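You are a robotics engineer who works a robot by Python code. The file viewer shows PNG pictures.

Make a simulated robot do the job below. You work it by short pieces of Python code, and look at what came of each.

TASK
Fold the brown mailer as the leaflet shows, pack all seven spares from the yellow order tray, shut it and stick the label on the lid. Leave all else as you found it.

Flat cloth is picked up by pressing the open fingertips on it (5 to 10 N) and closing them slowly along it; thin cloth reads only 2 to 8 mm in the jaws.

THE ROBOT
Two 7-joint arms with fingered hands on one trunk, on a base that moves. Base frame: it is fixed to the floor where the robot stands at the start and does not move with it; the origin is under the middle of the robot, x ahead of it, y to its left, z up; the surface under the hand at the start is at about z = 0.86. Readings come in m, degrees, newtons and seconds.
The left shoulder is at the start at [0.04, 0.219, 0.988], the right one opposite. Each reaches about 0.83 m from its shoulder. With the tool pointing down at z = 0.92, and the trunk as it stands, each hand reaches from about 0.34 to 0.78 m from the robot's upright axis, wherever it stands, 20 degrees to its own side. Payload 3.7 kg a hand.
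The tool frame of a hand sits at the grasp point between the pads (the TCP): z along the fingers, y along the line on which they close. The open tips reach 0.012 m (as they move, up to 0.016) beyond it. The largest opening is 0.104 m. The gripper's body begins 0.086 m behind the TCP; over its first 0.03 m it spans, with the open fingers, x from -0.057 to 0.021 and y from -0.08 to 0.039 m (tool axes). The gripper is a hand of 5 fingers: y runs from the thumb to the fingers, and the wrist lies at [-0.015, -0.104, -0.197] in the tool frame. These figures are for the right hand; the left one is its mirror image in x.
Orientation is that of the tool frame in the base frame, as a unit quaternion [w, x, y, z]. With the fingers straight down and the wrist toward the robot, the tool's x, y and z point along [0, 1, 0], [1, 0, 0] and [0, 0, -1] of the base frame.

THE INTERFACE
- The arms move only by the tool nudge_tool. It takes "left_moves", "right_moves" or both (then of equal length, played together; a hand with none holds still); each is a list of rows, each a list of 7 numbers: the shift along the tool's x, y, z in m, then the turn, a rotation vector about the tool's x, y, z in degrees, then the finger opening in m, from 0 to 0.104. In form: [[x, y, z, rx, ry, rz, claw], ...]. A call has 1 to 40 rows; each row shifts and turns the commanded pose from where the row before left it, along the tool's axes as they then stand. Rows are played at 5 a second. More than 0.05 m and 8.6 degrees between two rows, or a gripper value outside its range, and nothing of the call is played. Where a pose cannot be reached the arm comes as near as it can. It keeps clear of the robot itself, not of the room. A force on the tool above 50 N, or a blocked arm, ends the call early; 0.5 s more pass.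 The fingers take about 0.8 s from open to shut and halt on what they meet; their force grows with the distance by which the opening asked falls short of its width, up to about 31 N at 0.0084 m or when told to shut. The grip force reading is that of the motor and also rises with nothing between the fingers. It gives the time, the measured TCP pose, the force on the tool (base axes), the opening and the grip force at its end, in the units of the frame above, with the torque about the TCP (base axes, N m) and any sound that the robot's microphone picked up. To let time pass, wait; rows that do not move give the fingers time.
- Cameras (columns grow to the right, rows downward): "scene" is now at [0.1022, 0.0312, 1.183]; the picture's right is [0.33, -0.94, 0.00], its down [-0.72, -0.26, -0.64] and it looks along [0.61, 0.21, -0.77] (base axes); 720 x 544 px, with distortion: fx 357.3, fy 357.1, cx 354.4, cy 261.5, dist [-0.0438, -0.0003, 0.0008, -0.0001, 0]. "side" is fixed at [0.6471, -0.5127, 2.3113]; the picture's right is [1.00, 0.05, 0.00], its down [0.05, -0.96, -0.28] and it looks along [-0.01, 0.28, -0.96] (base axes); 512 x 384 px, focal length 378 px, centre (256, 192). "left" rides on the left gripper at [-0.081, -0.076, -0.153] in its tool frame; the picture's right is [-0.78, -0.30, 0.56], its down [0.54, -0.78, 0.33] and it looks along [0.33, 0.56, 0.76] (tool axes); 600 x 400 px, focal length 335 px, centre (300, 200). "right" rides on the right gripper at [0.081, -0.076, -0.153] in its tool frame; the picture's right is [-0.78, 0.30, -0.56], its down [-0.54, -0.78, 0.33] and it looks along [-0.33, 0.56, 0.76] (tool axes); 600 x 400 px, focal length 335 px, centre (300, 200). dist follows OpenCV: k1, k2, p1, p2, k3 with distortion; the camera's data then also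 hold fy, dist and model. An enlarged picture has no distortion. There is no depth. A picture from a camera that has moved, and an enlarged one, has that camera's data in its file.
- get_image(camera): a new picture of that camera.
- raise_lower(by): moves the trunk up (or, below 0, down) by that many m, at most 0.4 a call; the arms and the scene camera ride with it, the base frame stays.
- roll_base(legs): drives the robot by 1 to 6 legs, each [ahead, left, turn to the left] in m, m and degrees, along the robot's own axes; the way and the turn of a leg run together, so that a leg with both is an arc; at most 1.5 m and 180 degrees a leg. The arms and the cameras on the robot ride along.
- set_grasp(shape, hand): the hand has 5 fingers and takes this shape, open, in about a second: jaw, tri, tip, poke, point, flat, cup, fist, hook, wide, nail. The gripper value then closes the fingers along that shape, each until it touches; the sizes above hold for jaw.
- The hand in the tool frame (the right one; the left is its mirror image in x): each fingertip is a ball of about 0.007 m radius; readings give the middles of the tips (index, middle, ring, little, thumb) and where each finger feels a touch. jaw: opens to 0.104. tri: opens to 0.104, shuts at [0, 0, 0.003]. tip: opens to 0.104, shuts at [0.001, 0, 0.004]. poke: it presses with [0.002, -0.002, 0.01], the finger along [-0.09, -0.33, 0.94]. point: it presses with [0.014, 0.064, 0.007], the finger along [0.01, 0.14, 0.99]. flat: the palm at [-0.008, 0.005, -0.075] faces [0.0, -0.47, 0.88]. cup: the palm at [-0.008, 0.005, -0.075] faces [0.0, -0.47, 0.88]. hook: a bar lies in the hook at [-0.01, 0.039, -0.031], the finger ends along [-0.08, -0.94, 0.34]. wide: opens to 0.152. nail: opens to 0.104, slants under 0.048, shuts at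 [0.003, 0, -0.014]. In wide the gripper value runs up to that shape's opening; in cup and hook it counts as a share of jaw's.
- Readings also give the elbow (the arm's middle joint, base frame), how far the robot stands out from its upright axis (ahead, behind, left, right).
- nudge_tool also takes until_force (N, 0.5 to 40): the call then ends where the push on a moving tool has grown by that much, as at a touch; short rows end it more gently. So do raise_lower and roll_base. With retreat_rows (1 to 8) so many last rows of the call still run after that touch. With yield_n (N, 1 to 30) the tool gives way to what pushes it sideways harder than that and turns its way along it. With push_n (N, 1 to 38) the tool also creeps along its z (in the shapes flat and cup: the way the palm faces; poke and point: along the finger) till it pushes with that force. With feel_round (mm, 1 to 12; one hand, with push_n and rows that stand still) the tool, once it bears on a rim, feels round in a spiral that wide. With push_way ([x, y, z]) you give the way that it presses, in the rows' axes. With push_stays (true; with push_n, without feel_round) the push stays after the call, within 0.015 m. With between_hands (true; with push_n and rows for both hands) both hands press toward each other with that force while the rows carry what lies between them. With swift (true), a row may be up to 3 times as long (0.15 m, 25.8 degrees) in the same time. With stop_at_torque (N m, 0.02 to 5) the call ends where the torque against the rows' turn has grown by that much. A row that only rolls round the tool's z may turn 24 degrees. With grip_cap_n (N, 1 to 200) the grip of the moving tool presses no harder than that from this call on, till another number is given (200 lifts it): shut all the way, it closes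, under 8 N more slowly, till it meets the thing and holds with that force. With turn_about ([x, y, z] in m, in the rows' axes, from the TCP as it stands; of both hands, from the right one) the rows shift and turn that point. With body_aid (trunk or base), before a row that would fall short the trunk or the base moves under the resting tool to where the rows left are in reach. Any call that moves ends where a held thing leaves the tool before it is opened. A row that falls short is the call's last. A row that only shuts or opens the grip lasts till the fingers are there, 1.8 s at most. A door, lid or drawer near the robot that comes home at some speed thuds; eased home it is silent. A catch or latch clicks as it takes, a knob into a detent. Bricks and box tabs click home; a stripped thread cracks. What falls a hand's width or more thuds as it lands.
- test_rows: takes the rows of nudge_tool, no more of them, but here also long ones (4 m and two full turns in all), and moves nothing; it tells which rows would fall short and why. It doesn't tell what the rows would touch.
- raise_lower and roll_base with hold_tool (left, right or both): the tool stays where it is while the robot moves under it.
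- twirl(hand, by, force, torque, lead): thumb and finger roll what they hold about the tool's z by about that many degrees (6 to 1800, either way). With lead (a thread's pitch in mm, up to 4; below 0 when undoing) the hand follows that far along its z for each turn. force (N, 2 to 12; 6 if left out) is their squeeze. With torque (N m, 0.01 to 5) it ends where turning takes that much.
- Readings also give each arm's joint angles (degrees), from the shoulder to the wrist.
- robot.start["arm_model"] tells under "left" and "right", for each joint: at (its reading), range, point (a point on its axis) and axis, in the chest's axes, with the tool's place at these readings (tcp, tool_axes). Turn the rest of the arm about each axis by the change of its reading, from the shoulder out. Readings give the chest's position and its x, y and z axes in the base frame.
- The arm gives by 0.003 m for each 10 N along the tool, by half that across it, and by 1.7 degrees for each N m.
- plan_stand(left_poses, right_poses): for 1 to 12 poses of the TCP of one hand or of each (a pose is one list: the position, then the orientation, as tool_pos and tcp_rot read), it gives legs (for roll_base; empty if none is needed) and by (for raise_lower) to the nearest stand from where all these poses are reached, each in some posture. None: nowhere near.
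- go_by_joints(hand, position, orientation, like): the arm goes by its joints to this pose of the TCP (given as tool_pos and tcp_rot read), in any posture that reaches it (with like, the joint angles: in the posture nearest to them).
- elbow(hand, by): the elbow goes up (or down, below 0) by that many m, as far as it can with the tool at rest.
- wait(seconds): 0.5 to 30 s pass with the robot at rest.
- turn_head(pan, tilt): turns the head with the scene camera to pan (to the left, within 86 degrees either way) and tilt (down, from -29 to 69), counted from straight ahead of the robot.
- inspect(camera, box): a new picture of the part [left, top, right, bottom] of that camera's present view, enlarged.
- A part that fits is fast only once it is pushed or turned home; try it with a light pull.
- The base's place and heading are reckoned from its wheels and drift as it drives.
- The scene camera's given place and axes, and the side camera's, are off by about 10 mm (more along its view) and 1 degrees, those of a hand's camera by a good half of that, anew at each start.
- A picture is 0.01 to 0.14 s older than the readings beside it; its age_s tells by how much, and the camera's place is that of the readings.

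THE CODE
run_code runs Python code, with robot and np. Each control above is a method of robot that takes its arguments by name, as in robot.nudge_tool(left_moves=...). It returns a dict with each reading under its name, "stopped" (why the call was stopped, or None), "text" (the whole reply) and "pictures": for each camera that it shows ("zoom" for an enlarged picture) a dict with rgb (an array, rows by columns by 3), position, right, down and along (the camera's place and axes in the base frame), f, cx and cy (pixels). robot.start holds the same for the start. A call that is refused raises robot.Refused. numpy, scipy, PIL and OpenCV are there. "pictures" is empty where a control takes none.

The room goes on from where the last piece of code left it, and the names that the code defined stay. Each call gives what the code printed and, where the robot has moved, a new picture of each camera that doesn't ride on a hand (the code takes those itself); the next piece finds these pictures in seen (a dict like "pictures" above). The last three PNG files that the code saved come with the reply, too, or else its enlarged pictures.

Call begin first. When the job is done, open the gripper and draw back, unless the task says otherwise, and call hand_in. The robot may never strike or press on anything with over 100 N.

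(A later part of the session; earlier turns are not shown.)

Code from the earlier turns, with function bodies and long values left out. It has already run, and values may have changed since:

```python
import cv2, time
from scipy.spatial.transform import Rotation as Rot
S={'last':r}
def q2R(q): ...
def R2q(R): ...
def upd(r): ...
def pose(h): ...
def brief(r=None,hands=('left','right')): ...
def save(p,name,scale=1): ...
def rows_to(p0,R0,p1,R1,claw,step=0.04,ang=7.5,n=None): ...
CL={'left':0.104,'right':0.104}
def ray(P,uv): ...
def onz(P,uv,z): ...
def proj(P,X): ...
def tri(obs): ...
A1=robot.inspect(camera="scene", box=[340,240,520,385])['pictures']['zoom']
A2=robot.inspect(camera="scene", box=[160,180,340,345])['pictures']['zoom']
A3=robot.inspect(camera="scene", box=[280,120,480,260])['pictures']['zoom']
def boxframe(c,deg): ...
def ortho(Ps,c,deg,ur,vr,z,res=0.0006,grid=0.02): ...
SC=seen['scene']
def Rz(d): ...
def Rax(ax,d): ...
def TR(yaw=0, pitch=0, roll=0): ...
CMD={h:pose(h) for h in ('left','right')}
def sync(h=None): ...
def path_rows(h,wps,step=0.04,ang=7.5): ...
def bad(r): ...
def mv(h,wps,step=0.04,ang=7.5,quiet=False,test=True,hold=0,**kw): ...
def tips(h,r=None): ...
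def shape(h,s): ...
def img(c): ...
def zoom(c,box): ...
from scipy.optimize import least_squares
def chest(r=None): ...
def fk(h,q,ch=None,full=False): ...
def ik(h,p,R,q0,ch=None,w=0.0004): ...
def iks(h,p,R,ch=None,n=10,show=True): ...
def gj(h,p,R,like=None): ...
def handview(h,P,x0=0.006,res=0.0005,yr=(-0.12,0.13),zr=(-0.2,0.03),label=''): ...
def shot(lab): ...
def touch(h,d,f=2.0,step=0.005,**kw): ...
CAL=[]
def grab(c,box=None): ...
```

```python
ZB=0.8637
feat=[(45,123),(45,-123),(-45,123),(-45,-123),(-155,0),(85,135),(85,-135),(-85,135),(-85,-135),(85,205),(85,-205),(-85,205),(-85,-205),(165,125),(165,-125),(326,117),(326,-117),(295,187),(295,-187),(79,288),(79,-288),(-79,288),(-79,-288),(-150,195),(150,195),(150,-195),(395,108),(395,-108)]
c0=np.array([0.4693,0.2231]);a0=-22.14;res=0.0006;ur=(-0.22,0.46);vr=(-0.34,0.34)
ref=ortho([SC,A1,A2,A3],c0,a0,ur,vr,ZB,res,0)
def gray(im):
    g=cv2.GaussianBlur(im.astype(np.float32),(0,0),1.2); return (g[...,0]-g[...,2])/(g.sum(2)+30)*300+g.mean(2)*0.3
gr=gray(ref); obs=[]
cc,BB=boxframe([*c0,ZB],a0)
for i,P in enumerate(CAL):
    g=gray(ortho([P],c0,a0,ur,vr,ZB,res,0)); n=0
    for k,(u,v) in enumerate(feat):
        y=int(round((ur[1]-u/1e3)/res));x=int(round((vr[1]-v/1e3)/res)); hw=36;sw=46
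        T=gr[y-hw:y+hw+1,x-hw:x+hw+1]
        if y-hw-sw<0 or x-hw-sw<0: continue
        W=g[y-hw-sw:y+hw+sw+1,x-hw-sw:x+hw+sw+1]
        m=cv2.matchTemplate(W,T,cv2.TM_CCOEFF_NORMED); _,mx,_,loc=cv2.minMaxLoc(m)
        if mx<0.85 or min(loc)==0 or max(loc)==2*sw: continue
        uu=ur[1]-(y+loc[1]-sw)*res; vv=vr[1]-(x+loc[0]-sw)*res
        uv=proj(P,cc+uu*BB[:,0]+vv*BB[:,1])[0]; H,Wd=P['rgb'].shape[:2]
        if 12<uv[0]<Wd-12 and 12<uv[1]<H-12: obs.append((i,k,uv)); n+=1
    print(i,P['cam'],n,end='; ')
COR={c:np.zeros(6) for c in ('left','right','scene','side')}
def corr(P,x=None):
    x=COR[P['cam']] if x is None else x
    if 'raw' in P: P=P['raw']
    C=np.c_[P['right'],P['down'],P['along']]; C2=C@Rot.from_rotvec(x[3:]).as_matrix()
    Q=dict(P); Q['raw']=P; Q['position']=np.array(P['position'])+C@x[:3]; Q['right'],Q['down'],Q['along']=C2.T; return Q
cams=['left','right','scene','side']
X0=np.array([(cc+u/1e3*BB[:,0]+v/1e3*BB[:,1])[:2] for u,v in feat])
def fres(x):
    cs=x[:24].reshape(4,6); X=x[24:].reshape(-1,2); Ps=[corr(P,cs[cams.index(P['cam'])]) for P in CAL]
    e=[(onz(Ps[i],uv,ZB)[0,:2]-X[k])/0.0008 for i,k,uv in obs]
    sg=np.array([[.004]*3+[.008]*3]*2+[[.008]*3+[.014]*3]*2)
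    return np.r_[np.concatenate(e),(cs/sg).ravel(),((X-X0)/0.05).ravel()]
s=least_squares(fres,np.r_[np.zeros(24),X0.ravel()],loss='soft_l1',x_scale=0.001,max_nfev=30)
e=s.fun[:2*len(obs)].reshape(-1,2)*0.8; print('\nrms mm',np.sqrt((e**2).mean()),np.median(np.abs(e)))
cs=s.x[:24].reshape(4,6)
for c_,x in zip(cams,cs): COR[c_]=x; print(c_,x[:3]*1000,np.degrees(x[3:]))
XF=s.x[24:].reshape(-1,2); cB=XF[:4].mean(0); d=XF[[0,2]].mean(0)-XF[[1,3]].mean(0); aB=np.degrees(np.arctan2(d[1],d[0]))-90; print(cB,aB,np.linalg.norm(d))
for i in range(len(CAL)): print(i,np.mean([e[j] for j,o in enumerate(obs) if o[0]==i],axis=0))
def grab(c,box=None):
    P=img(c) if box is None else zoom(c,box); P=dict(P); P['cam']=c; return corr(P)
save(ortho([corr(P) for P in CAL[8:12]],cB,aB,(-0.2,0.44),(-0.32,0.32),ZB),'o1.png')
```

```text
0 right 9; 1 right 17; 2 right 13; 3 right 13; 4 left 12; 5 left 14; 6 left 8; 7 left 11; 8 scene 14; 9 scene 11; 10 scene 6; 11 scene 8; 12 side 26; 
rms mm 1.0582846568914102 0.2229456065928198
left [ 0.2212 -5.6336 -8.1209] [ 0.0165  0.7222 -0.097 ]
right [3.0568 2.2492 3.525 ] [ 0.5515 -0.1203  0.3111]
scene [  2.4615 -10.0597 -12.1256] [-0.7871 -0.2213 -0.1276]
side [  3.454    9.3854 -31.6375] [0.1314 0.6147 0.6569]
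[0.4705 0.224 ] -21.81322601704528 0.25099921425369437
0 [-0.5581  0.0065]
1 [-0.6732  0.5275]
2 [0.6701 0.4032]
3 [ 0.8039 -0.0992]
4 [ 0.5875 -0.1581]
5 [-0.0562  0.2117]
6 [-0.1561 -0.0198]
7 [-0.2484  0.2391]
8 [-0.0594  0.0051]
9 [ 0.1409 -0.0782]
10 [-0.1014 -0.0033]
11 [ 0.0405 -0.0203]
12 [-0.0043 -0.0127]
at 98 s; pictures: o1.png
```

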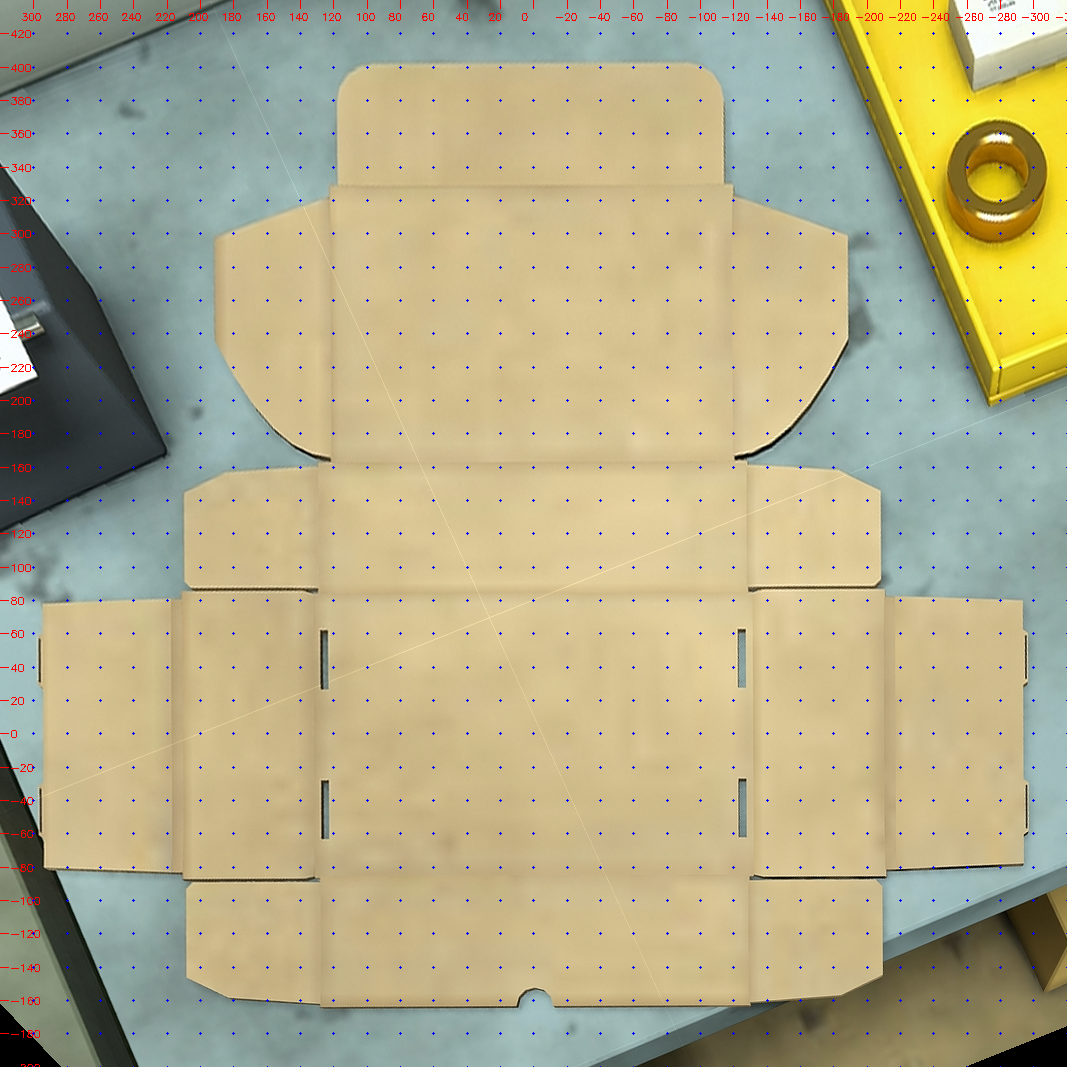

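```python
# panel model: polygons in flat coordinates (u back, v left) mm ; hinge = (point, axis) so that + angle folds upward
def mir(P): return [(u,-v) for u,v in P]
PAN={}
PAN['base']=(None,None,None,[(-85,-132),(85,-132),(85,132),(-85,132)])
PAN['front']=('base',(-85,0),(0,1),[(-85,-129),(-163,-129),(-163,-11),(-153,0),(-163,11),(-163,129),(-85,129)])
PAN['back']=('base',(85,0),(0,-1),[(85,-129),(163,-129),(163,129),(85,129)])
PAN['lid']=('back',(163,0),(0,-1),[(163,-121),(329,-121),(329,121),(163,121)])
PAN['tuck']=('lid',(329,0),(0,-1),[(329,-116),(385,-116),(397,-111),(402,-99),(402,99),(397,111),(385,116),(329,116)])
ear=[(88,129),(88,205),(92,209),(145,209),(157,184),(161,129)]
dust=[(165,121),(170,140),(185,158),(210,177),(236,190),(298,190),(322,121)]
for s,n in ((1,'L'),(-1,'R')):
    m=(lambda P:P) if s==1 else mir
    PAN['eb'+n]=('back',(0,129*s),(s,0),m(ear))
    PAN['ef'+n]=('front',(0,129*s),(s,0),m([(-u,v) for u,v in ear]))
    PAN['dust'+n]=('lid',(0,121*s),(s,0),m(dust))
    PAN['side'+n]=('base',(0,132*s),(s,0),m([(-86,132),(-86,210),(86,210),(86,132)]))
    PAN['rim'+n]=('side'+n,(0,210*s),(s,0),m([(-83,210),(-83,217),(83,217),(83,210)]))
    PAN['in'+n]=('rim'+n,(0,217*s),(s,0),m([(-83,217),(-79,294),(-61,294),(-59,297),(-31,297),(-29,294),(29,294),(31,297),(59,297),(61,294),(79,294),(83,217)]))
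ANG={k:0.0 for k in PAN}
BOX={'c':np.array([*cB,ZB-0.001]),'a':aB}
def Bm(): return Rz(BOX['a'])
def W(u,v,w=0.0): return BOX['c']+Bm()@np.array([u,v,w],float)/1000
def toB(X): return (np.array(X)-BOX['c'])@Bm()*1000
def pT(k,A):
    par,hp,ax,_=PAN[k]
    if par is None: return np.eye(3),np.zeros(3)
    R,t=pT(par,A); Ri=Rax([*ax,0],A.get(k,0)); P=np.array([*hp,0.]); return R@Ri,R@(P-Ri@P)+t
def pB(k,uv,A=None,off=0.0):
    R,t=pT(k,A or ANG); uv=np.atleast_2d(np.array(uv,float)); return np.c_[uv,np.full(len(uv),off)]@R.T+t
def pW(k,uv,A=None,off=0.0): return BOX['c']+pB(k,uv,A,off)@Bm().T/1000
def overlay(P,A=None,keys=None,scale=1):
    im=np.ascontiguousarray(P['rgb']).copy()
    if scale!=1: im=cv2.resize(im,None,fx=scale,fy=scale,interpolation=cv2.INTER_CUBIC)
    for k in keys or PAN:
        X=pW(k,PAN[k][3],A); X=np.concatenate([np.linspace(X[i],X[(i+1)%len(X)],4) for i in range(len(X))])
        if (((X-P['position'])@P['along'])<0.02).any(): continue
        uv=(proj(P,X)+0.5)*scale-0.5
        cv2.polylines(im,[np.round(uv*16).astype(np.int32)],True,(255,0,0),1,cv2.LINE_AA,4)
    return im
Psc=grab('scene')
o=ortho([Psc]+[corr(P) for P in CAL[8:12]],(0,0),0,(0.2,1.0),(-0.45,0.6),0.8617,res=0.001,grid=0.05)
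save(o,'o.png'); save(overlay(corr(CAL[10])),'ov.png')
```

```text
at 98 s; pictures: o.png, ov.png
```

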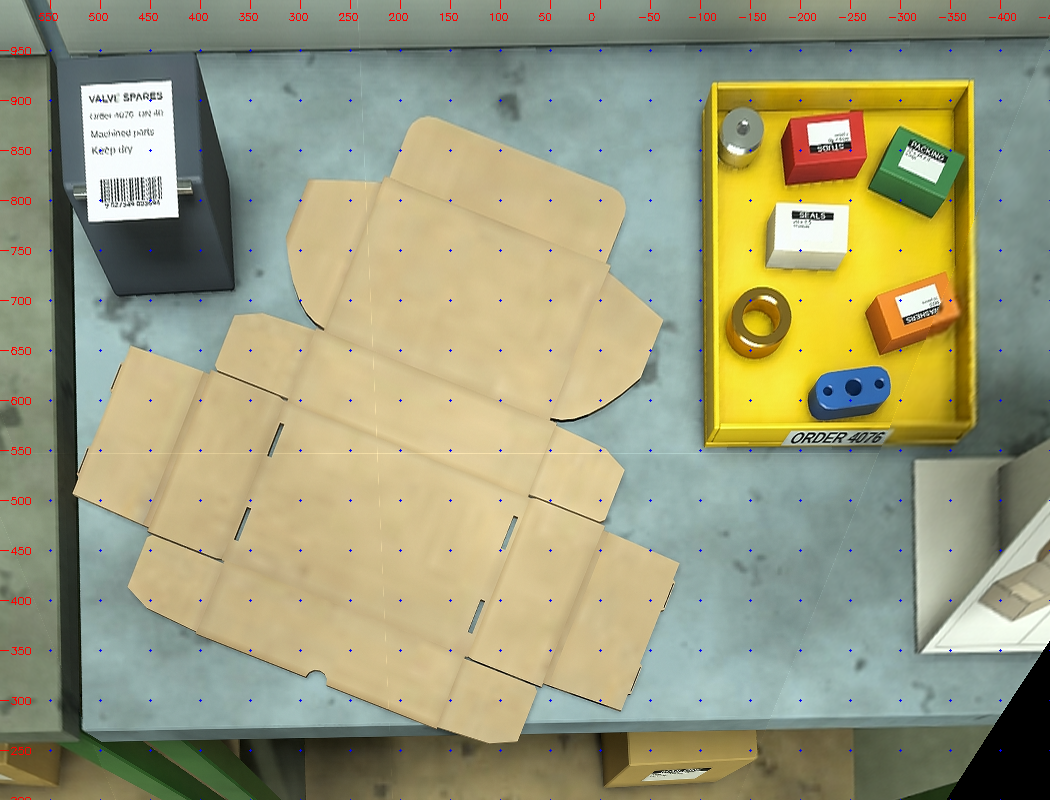

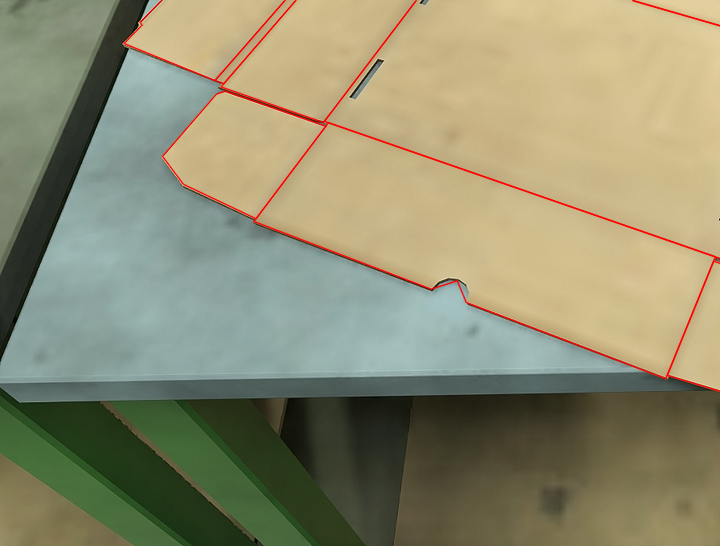

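```python
shape('right','jaw')
mv('right',[((0.45,0.1,1.05),TR(40)),(W(0,0,50),TR(40)),(W(0,0,25),TR(40))],quiet=True)
r=touch('right',(0,0,-0.03),3)
p,R=CMD['right']
r=mv('right',[(p,R)],hold=3,push_n=6)
p,R=CMD['right']
r=mv('right',[(p+[-0.02,-0.025,0],R)],step=0.005,push_n=6)
P=grab('scene',[150,130,560,420]); save(overlay(P),'ov.png')
```

```text
t 103.7 stopped: stopped in row 5 (right hand): the force on the tool changed by as much as was asked; the commanded pose now lies on the row's line, as far along as the tool got
  right [0.4703, 0.224, 0.8742] y [0.77 0.64 0.  ] z [ 0.  0. -1.] F [0.0, -0.3, 1.7] open 0.0964 gf 0.1 J [74.0, 18.8, -83.7, 91.3, 53.5, -60.1, 37.1] el [0.2838, -0.1267, 1.0695]
  > right_touch: [-, [-0.0092, 0.062, 0.0121], -, -, -]
  > right joints allow a turn about the tool's z of: [130.0, -90.0]
  > stopped in row 5 (right hand): the force on the tool changed by as much as was asked; the commanded pose now lies on the row's line, as far along as the tool got
t 105.2 stopped: None
  right [0.4711, 0.2231, 0.8739] y [0.77 0.64 0.01] z [ 0.01  0.01 -1.  ] F [-0.4, -1.5, 5.8] open 0.0966 gf 0.1 J [73.7, 19.0, -83.7, 91.5, 52.7, -59.6, 37.2] el [0.2837, -0.1286, 1.0719]
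  > right_touch: [-, [-0.0086, 0.0618, 0.0115], -, -, -]
  > right joints allow a turn about the tool's z of: [130.0, -90.0]
t 107.1 stopped: None
  right [0.4519, 0.2, 0.8732] y [0.77 0.64 0.02] z [ 0.01  0.01 -1.  ] F [1.3, 0.8, 6.2] open 0.0967 gf 0.0 J [72.6, 24.3, -83.5, 98.8, 51.3, -60.5, 39.1] el [0.2778, -0.1577, 1.0681]
  > right_touch: [-, [-0.0083, 0.0621, 0.011], -, -, -]
  > right joints allow a turn about the tool's z of: [150.0, -120.0]
at 107 s; pictures: scene, side, ov.png
```

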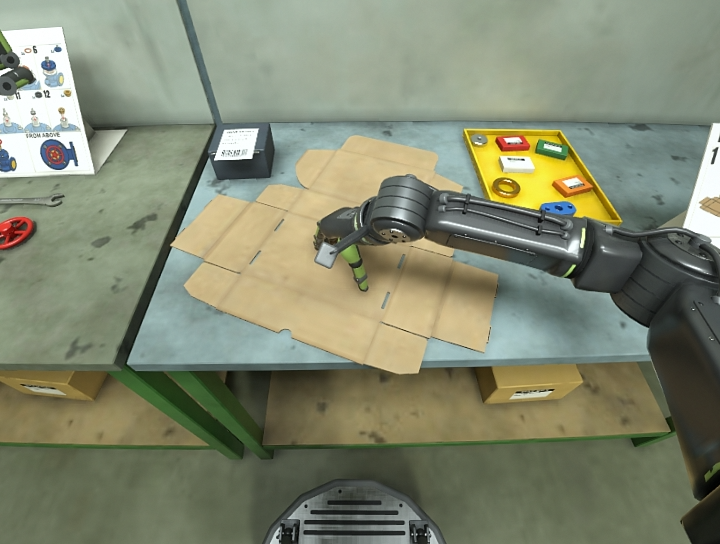

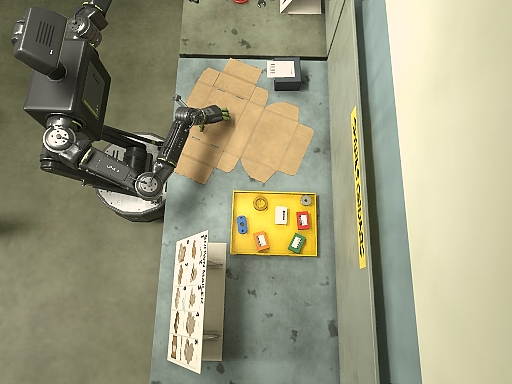

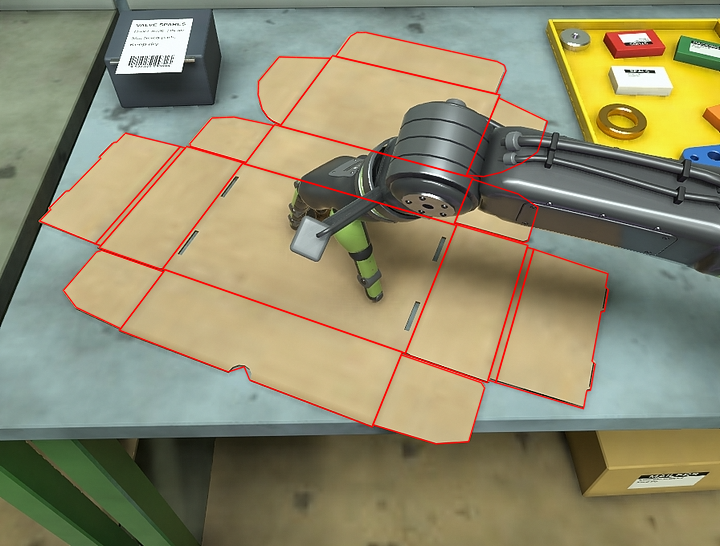

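```python
p,R=CMD['right']
mv('right',[(p+[0,0,0.03],R)],quiet=True)
r=shape('right','wide'); print(r['right_fingertips'])
mv('right',[(W(0,0,30),TR(60))],quiet=True)
print(toB(tips('right')))
r=touch('right',(0,0,-0.04),3)
r=mv('right',[CMD['right']],hold=3,push_n=6)
print(toB(tips('right')))
```

```text
[[0.0054, 0.083, -0.0128], [-0.0113, 0.0815, -0.0132], [-0.0264, 0.0787, -0.0133], [-0.0447, 0.0727, -0.0319], [0.0009, -0.0832, -0.0149]]
[[  5.4646  82.0346  36.2934]
 [ 21.3795  80.3075  35.7876]
 [ 38.15    77.3209  40.0943]
 [ 55.0333  68.2856  58.7934]
 [-13.8182 -82.5486  41.2343]]
t 114.2 stopped: stopped in row 8 (right hand): the force on the tool changed by as much as was asked; the commanded pose now lies on the row's line, as far along as the tool got
  right [0.4694, 0.2229, 0.857] y [ 0.5   0.86 -0.01] z [-0.01 -0.01 -1.  ] F [0.3, -0.4, 1.3] open 0.1514 gf 0.0 J [73.0, 19.2, -83.3, 84.1, 71.0, -52.9, 5.3] el [0.2816, -0.1278, 1.0647]
  > right_touch: [-, [-0.01, 0.0881, -0.0064], -, -, -]
  > right joints allow a turn about the tool's z of: [140.0, -70.0]
  > stopped in row 8 (right hand): the force on the tool changed by as much as was asked; the commanded pose now lies on the row's line, as far along as the tool got
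t 115.3 stopped: None
  right [0.4693, 0.2238, 0.857] y [ 0.5   0.86 -0.  ] z [-0.  0. -1.] F [-0.8, -1.9, 4.6] open 0.1514 gf 0.0 J [72.6, 19.3, -83.2, 84.1, 70.6, -52.2, 5.1] el [0.2833, -0.1327, 1.0658]
  > right_touch: [-, [-0.0101, 0.087, -0.006], -, -, -]
  > right joints allow a turn about the tool's z of: [140.0, -70.0]
[[  5.8779  82.268    7.034 ]
 [ 21.7655  80.3112   7.6718]
 [ 38.5348  77.4173  10.9066]
 [ 54.6004  68.6805  30.4469]
 [-13.8291 -82.3208   9.489 ]]
at 115 s; pictures: scene, side
```

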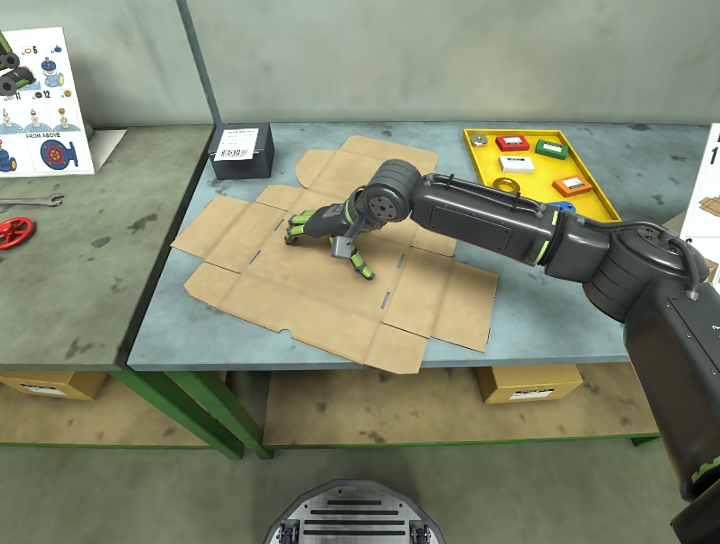

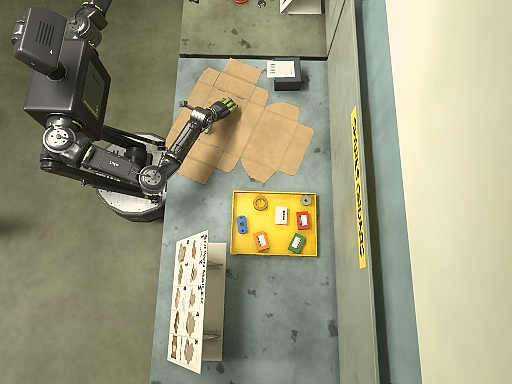

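```python
def mv2(wl,wr,step=0.04,ang=7.5,quiet=False,hold=0,test=True,**kw):
    st={h:CMD[h] for h in CMD}; rows={'left':[],'right':[]}; cl=dict(CL)
    for a,b in zip(wl,wr):
        tg={};n=1
        for h,w in (('left',a),('right',b)):
            p,R=st[h]; w=w or (None,)
            p1=p if w[0] is None else np.array(w[0],float); R1=R if len(w)<2 or w[1] is None else w[1]
            if len(w)>2 and w[2] is not None: cl[h]=w[2]
            tg[h]=(p1,R1); n=max(n,len(rows_to(p,R,p1,R1,0,step,ang)))
        for h in rows: rows[h]+=rows_to(*st[h],*tg[h],cl[h],n=n); st[h]=tg[h]
    for h in rows: rows[h]+=[[0,0,0,0,0,0,cl[h]]]*hold
    if test:
        t=robot.test_rows(left_moves=rows['left'][:40],right_moves=rows['right'][:40])['text']
        if not t.startswith('every row'): print('TEST',t); raise RuntimeError('unreachable')
    for i in range(0,len(rows['left']),40):
        r=upd(robot.nudge_tool(left_moves=rows['left'][i:i+40],right_moves=rows['right'][i:i+40],**kw))
        if bad(r): break
    CL.update(cl)
    if bad(r) or 'push_n' in kw or 'yield_n' in kw: sync()
    else: CMD.update(st)
    if not quiet or bad(r): brief(r)
    return r
def at(h,X,R,off):
    off=np.array(off,float)
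    if h=='left': off=off*[-1,1,1]
    return (np.array(X)-R@off,R)
FM=(-0.0114,0.0987,-0.0121)
p,R=CMD['right']
mv('right',[(p+[0,0,0.06],R),(p+[-0.03,-0.15,0.08],TR(40,-8))],quiet=True)
shape('right','flat'); shape('left','flat')
mv2([at('left',W(0,75,120),TR(-50,-8),FM),at('left',W(0,75,25),TR(-50,-8),FM)],[at('right',W(0,-75,60),TR(30,-8),FM),at('right',W(0,-75,25),TR(30,-8),FM)])
for h in ('left','right'):
    touch(h,(0,0,-0.03),3); print(toB(tips(h)))
```

```text
t 122.1 stopped: None
  left [0.4278, 0.3604, 0.8895] y [ 0.63 -0.76 -0.13] z [-0.09  0.1  -0.99] F [0.1, -0.4, -0.6] open 0.0961 gf 0.1 J [72.4, 54.3, -77.4, 105.4, 79.8, -61.6, -0.2] el [0.1821, 0.6433, 1.1]
  right [0.3506, 0.1129, 0.889] y [ 0.86  0.49 -0.16] z [-0.13 -0.09 -0.99] F [0.3, -0.1, -0.5] open 0.0002 gf 0.0 J [75.7, 38.2, -85.6, 123.2, 54.7, -76.6, 56.2] el [0.2436, -0.2234, 1.092]
  > left joints allow a turn about the tool's z of: [160.0, -170.0]
  > right joints allow a turn about the tool's z of: [120.0, -210.0]
t 124.0 stopped: stopped in row 6 (left hand): the force on the tool changed by as much as was asked; the commanded pose now lies on the row's line, as far along as the tool got
  left [0.4287, 0.3592, 0.8652] y [ 0.63 -0.76 -0.13] z [-0.09  0.1  -0.99] F [-0.4, 0.0, -1.0] open 0.0961 gf 0.1 J [69.5, 53.7, -78.2, 104.3, 77.5, -58.7, -0.6] el [0.1815, 0.6378, 1.088]
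  > left joints allow a turn about the tool's z of: [160.0, -170.0]
  > stopped in row 6 (left hand): the force on the tool changed by as much as was asked; the commanded pose now lies on the row's line, as far along as the tool got
[[ -8.6793  52.1861  14.971 ]
 [ 12.1353  67.3923   7.7242]
 [ 13.382   90.7296  14.1797]
 [  7.6236 119.8113  28.0717]
 [-53.2098  44.9789  40.8378]]
t 125.8 stopped: stopped in row 6 (right hand): the force on the tool changed by as much as was asked; the commanded pose now lies on the row's line, as far along as the tool got
  right [0.3513, 0.114, 0.8652] y [ 0.86  0.49 -0.15] z [-0.13 -0.08 -0.99] F [-0.5, 0.5, 2.0] open 0.0002 gf 0.1 J [72.6, 38.1, -87.0, 122.2, 50.5, -74.6, 56.3] el [0.2396, -0.224, 1.0791]
  > right_touch: [-, [-0.0107, 0.1072, -0.0136], -, -, -]
  > right joints allow a turn about the tool's z of: [120.0, -210.0]
  > stopped in row 6 (right hand): the force on the tool changed by as much as was asked; the commanded pose now lies on the row's line, as far along as the tool got
[[ -19.1054  -61.2632   13.3392]
 [   4.2223  -68.0808    5.6867]
 [  17.8693  -88.1983   11.5838]
 [  23.6406 -116.7771   26.823 ]
 [ -63.5152  -70.8732   39.877 ]]
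at 126 s; pictures: scene, side
```

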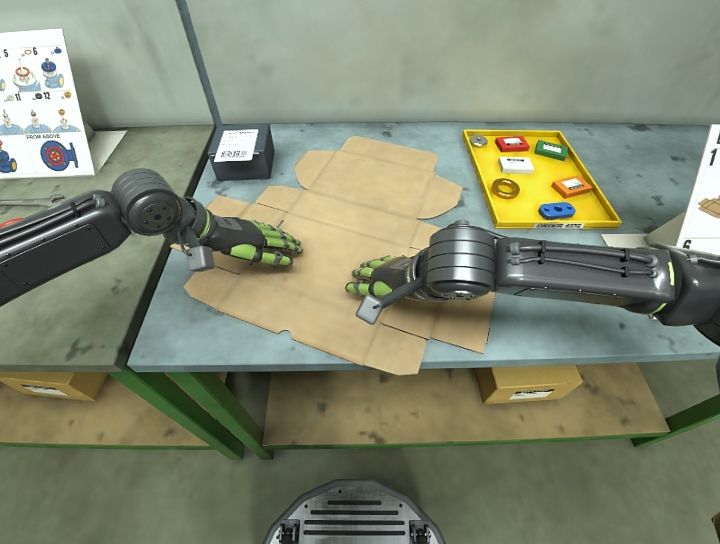

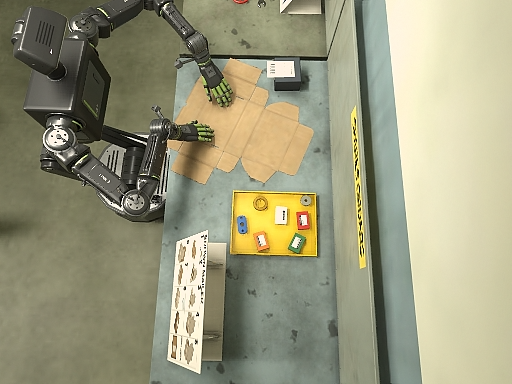

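```python
r=mv2([(CMD['left'][0]+[0,0,-0.004],None)],[(CMD['right'][0]+[0,0,-0.003],None)],hold=3)
d=np.array([-0.015,-0.03,0])
r=mv2([(CMD['left'][0]+d,None)],[(CMD['right'][0]+d,None)],step=0.005,hold=2)
P=grab('scene',[150,130,560,420]); save(overlay(P),'ov.png')
```

```text
t 127.1 stopped: None
  left [0.4265, 0.3603, 0.862] y [ 0.64 -0.76 -0.13] z [-0.08  0.1  -0.99] F [0.0, 1.2, 1.8] open 0.0961 gf 0.0 J [69.1, 53.9, -78.2, 104.4, 77.1, -58.2, -0.6] el [0.1811, 0.6396, 1.0908]
  right [0.3517, 0.1145, 0.8639] y [ 0.86  0.5  -0.15] z [-0.12 -0.08 -0.99] F [-0.6, 0.2, 2.5] open 0.0002 gf 0.0 J [72.3, 38.3, -87.1, 122.3, 49.9, -74.2, 56.3] el [0.2373, -0.2248, 1.0782]
  > left_touch: [-, [0.011, 0.1065, -0.0143], -, -, -]
  > right_touch: [-, [-0.0105, 0.1071, -0.0147], -, -, -]
  > left joints allow a turn about the tool's z of: [160.0, -170.0]
  > right joints allow a turn about the tool's z of: [120.0, -210.0]
t 129.4 stopped: None
  left [0.4135, 0.3304, 0.863] y [ 0.64 -0.76 -0.13] z [-0.08  0.1  -0.99] F [0.6, 0.5, 1.9] open 0.0961 gf 0.0 J [68.7, 51.5, -78.6, 108.3, 72.5, -59.2, 6.6] el [0.1929, 0.631, 1.0825]
  right [0.3349, 0.0818, 0.864] y [ 0.85  0.5  -0.14] z [-0.12 -0.08 -0.99] F [1.1, 1.6, 3.1] open 0.0002 gf 0.0 J [71.2, 45.0, -86.9, 127.6, 49.4, -73.0, 55.1] el [0.2141, -0.2518, 1.0798]
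  > left_touch: [-, [0.0104, 0.1058, -0.0147], -, -, -]
  > right_touch: [-, [-0.01, 0.1056, -0.0147], -, -, -]
  > left joints allow a turn about the tool's z of: [170.0, -160.0]
  > right joints allow a turn about the tool's z of: [110.0, -220.0]
at 129 s; pictures: scene, side, ov.png
```

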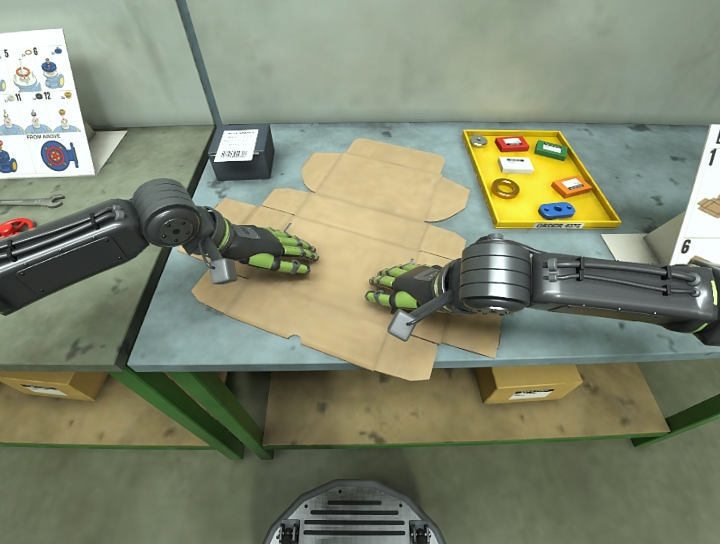

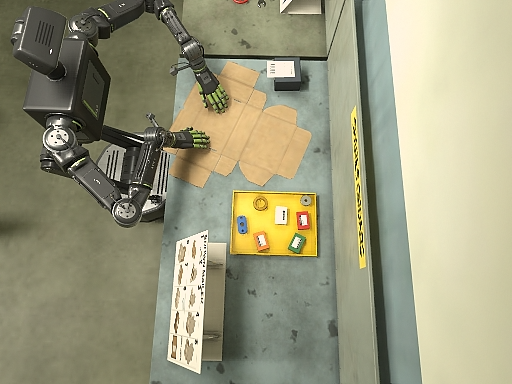

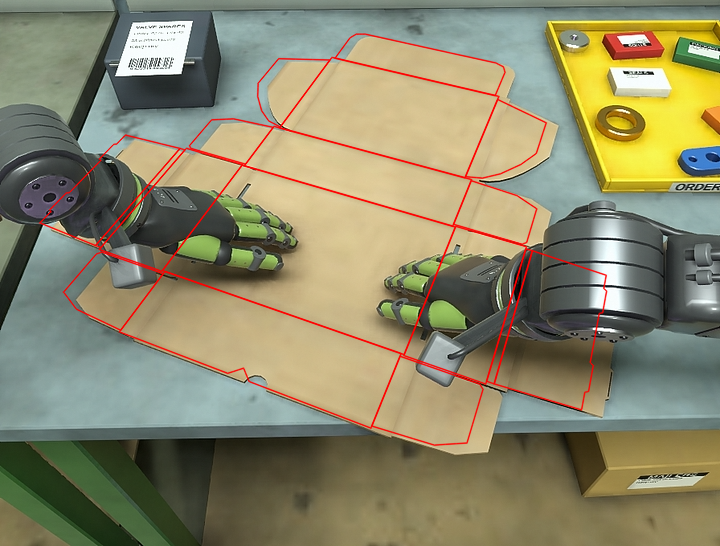

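```python
from scipy.ndimage import map_coordinates
def brown(rgb):
    g=rgb.astype(np.float32); s=g.sum(2)+1
    return cv2.GaussianBlur((g[...,0]-g[...,2])/s,(0,0),0.8)
def outline(keys):
    out=[]
    for k in keys:
        poly=np.array(PAN[k][3],float); cen=poly.mean(0)
        for i in range(len(poly)):
            a,b=poly[i],poly[(i+1)%len(poly)]; L=np.linalg.norm(b-a)
            if L<15: continue
            n=np.array([(b-a)[1],-(b-a)[0]])/L
            if n@((a+b)/2-cen)<0: n=-n
            for t in np.arange(6,L-5,8):
                q=a+(b-a)*t/L
                if any(cv2.pointPolygonTest(np.array(PAN[j][3],np.float32),tuple(map(float,q+n*7)),False)>=0 for j in PAN): continue
                out.append((k,q,n))
    return out
def fitflat(Ps,keys=None,rng=(30,12,5,3)):
    ol=outline(keys or list(PAN)); Bs=[brown(P['rgb']) for P in Ps]
    for rg in rng:
        data=[]; ts=np.arange(-rg,rg+.01,0.5)
        for P,Bi in zip(Ps,Bs):
            for k,q,n in ol:
                X=pW(k,q+ts[:,None]*n); uv=proj(P,X); H,Wd=Bi.shape
                if uv.min()<1 or uv[:,0].max()>Wd-2 or uv[:,1].max()>H-2: continue
                v=map_coordinates(Bi,uv[:,::-1].T,order=1); th=0.05
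                idx=np.where((v[:-1]>th)&(v[1:]<=th))[0]
                if len(idx)!=1: continue
                j=idx[0]; col=P['rgb'][int(uv[min(j+6,len(ts)-1),1]),int(uv[min(j+6,len(ts)-1),0])].astype(int)
                if col[2]<90 or col[2]<col[0]: continue
                data.append((pB(k,q)[0,:2],n,X[j,:2]*.5+X[j+1,:2]*.5))
        Q=np.array([d[0] for d in data]);N=np.array([d[1] for d in data]);X=np.array([d[2] for d in data])
        def f(x):
            R=Rz(x[2])[:2,:2]; return (((X*1000-x[:2])@R-Q)*N).sum(1)-x[3]
        s=least_squares(f,[*(BOX['c'][:2]*1000),BOX['a'],0],loss='cauchy',f_scale=max(1,rg/6))
        BOX['c'][:2]=s.x[:2]/1000; BOX['a']=s.x[2]
    print('box',BOX['c'],round(BOX['a'],2),'n',len(data),'med',np.median(np.abs(s.fun)).round(2),'bias',s.x[3].round(2))
fitflat([P])
def slide(c1,a1,n=12,keeprot=True):
    c0_=BOX['c'].copy();a0_=BOX['a']; c1=np.array([*c1,c0_[2]]); w={'left':[],'right':[]}
    for h in w:
        p,R=CMD[h]; tp=p+R@(np.array(FM)*([-1,1,1] if h=='left' else 1))
        for i in range(1,n+1):
            t=i/n; X=c0_+(c1-c0_)*t+Rz((a1-a0_)*t)@(tp-c0_)
            w[h].append(at(h,X,Rz((a1-a0_)*t*(1 if h=='right' else 0.5))@R,FM))
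    r=mv2(w['left'],w['right'],step=0.012,hold=1); BOX['c']=c1; BOX['a']=a1
mv2([(CMD['left'][0]+[0,0,-0.003],None)],[(CMD['right'][0]+[0,0,-0.002],None)],quiet=True)
slide((0.43,0.17),-8)
P=grab('scene',[150,130,560,420]); fitflat([P]); save(overlay(P),'ov.png')
```

```text
box [0.4622 0.2088 0.8627] -21.47 n 175 med 0.44 bias 0.75
t 133.2 stopped: None
  left [0.3606, 0.2855, 0.8608] y [ 0.73 -0.68 -0.11] z [-0.08  0.08 -0.99] F [0.7, 1.6, 3.7] open 0.0961 gf 0.1 J [65.6, 49.1, -79.2, 121.5, 57.2, -64.7, 31.0] el [0.197, 0.6205, 1.0664]
  right [0.3357, 0.0181, 0.861] y [ 0.71  0.69 -0.14] z [-0.09 -0.11 -0.99] F [-0.3, 0.5, 5.1] open 0.0002 gf 0.0 J [71.6, 59.2, -86.8, 126.7, 60.9, -59.6, 27.8] el [0.1588, -0.3084, 1.102]
  > left_touch: [-, [0.0103, 0.1075, -0.0153], -, -, -]
  > right_touch: [-, [-0.0119, 0.1071, -0.0163], -, -, -]
  > left joints allow a turn about the tool's z of: [200.0, -130.0]
  > right joints allow a turn about the tool's z of: [130.0, -200.0]
box [0.4541 0.1989 0.8627] -19.68 n 156 med 0.45 bias 0.69
at 133 s; pictures: scene, side, ov.png
```

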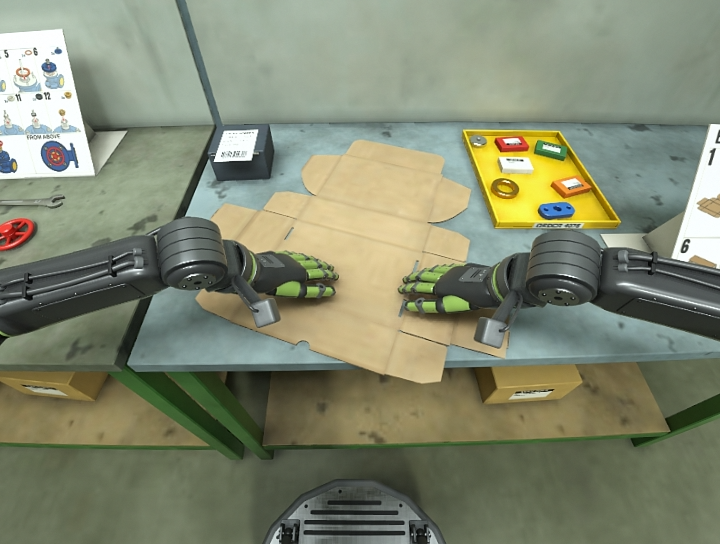

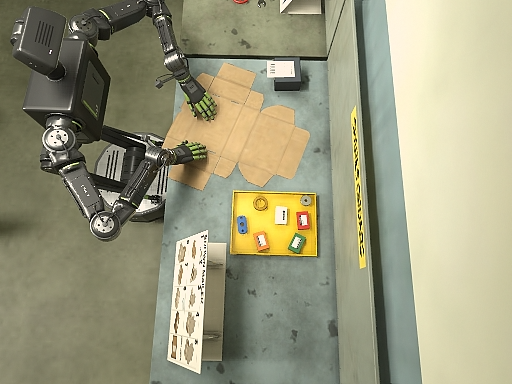

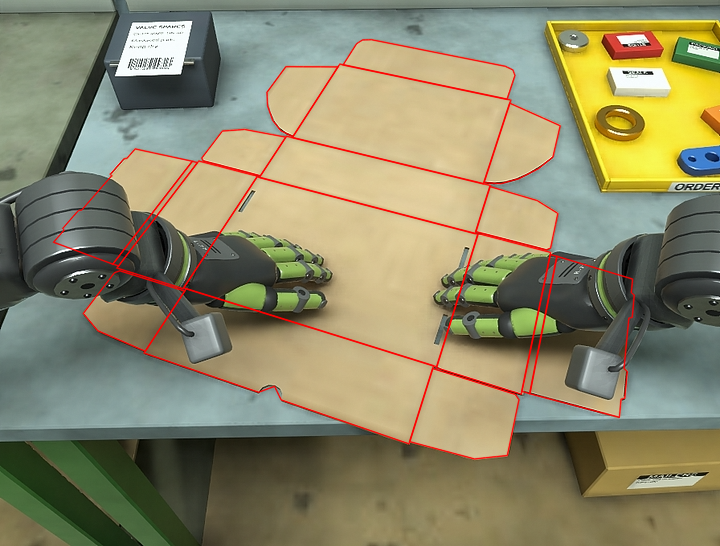

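```python
print(S['last']['left_fingertips'],S['last']['right_fingertips']); print(toB(tips('left')),toB(tips('right')))
P=grab('scene',[300,245,440,330])
Pl=grab('left'); uv=proj(Pl,tips('right')[1])[0]; print(uv)
Pz=grab('left',[max(0,uv[0]-75),max(0,uv[1]-50),uv[0]+75,max(0,uv[1]-50)+100])
save(Pl,'l.png'); save(Pz,'lz.png'); save(P,'s.png')
```

```text
[[-0.0125, 0.0957, -0.0253], [0.01, 0.106, -0.0199], [0.0319, 0.0968, -0.0247], [0.0547, 0.0762, -0.036], [-0.0401, 0.0569, -0.0462]] [[0.0125, 0.0955, -0.0257], [-0.0109, 0.1067, -0.0214], [-0.0332, 0.0974, -0.0238], [-0.0555, 0.0764, -0.0358], [0.041, 0.0561, -0.0471]]
[[-32.1842  -0.2197  12.4288]
 [-14.44    16.6435   5.9269]
 [-13.6767  40.153   11.7589]
 [-22.2905  68.6722  25.3364]
 [-76.3563 -11.2748  37.541 ]] [[ -18.4736 -116.5034   10.1229]
 [   7.2325 -117.5061    4.6748]
 [  23.2417 -135.3069    8.721 ]
 [  34.5552 -162.2041   23.9143]
 [ -60.358  -135.9709   36.3771]]
[313.7723 -31.2933]
at 133 s; pictures: l.png, lz.png, s.png
```

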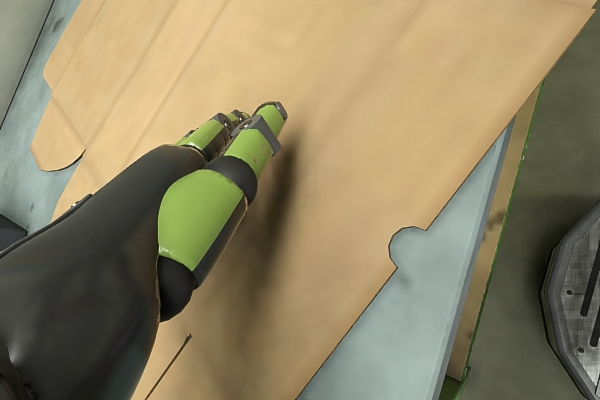

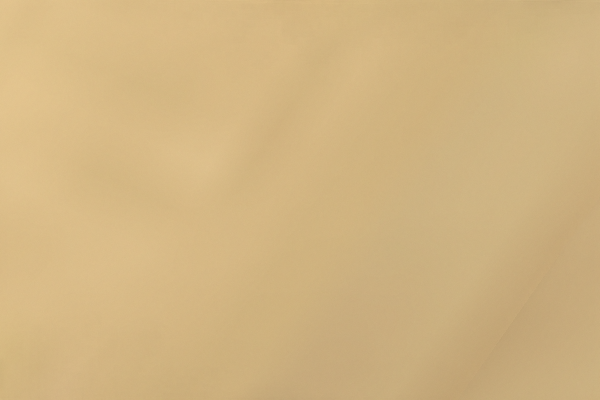

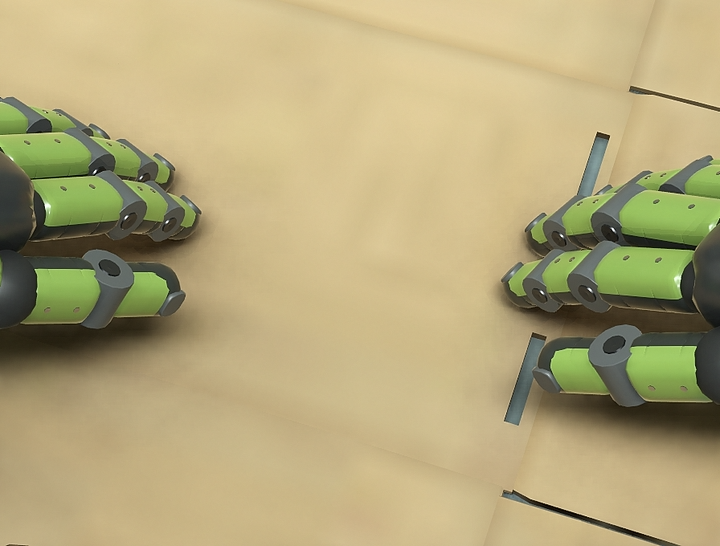

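```python
mv2([(CMD['left'][0]+[0,0,0.04],None),((0.42,0.45,1.0),TR(-50))],[(CMD['right'][0]+[0,0,0.04],None),((0.33,0.14,1.08),TR(90,0,35))],quiet=True)
shape('right','nail'); mv('right',[(None,None,0.04)],hold=6,quiet=True)
p,R=pose('right'); P=grab('scene'); uv=proj(P,p+R@[0,0,-0.02])[0]
Z=grab('scene',[uv[0]-70,uv[1]-45,uv[0]+70,uv[1]+45]); a=handview('right',Z,x0=0.002,res=0.00015,yr=(-0.08,0.08),zr=(-0.06,0.02)); print(S['last']['right_fingertips'])
shape('right','tip'); mv('right',[(None,None,0.025)],hold=6,quiet=True)
Z=grab('scene',[uv[0]-70,uv[1]-45,uv[0]+70,uv[1]+45]); b=handview('right',Z,x0=0.002,res=0.00015,yr=(-0.08,0.08),zr=(-0.06,0.02)); print(S['last']['right_fingertips'])
save(np.vstack([a,b]),'n.png')
P=grab('scene',[150,130,560,420]); fitflat([P])
```

```text
[[0.0014, 0.0271, -0.0125], [-0.0089, -0.0041, -0.0467], [-0.0255, -0.007, -0.0552], [-0.0382, -0.0081, -0.0623], [0.0008, -0.0277, -0.0152]]
[[0.0009, 0.0192, 0.0038], [-0.0089, -0.0041, -0.0467], [-0.0255, -0.007, -0.0552], [-0.0358, -0.0074, -0.062], [-0.0003, -0.0206, 0.0028]]
box [0.4539 0.1988 0.8627] -19.68 n 193 med 0.46 bias 0.71
at 144 s; pictures: scene, side, n.png
```

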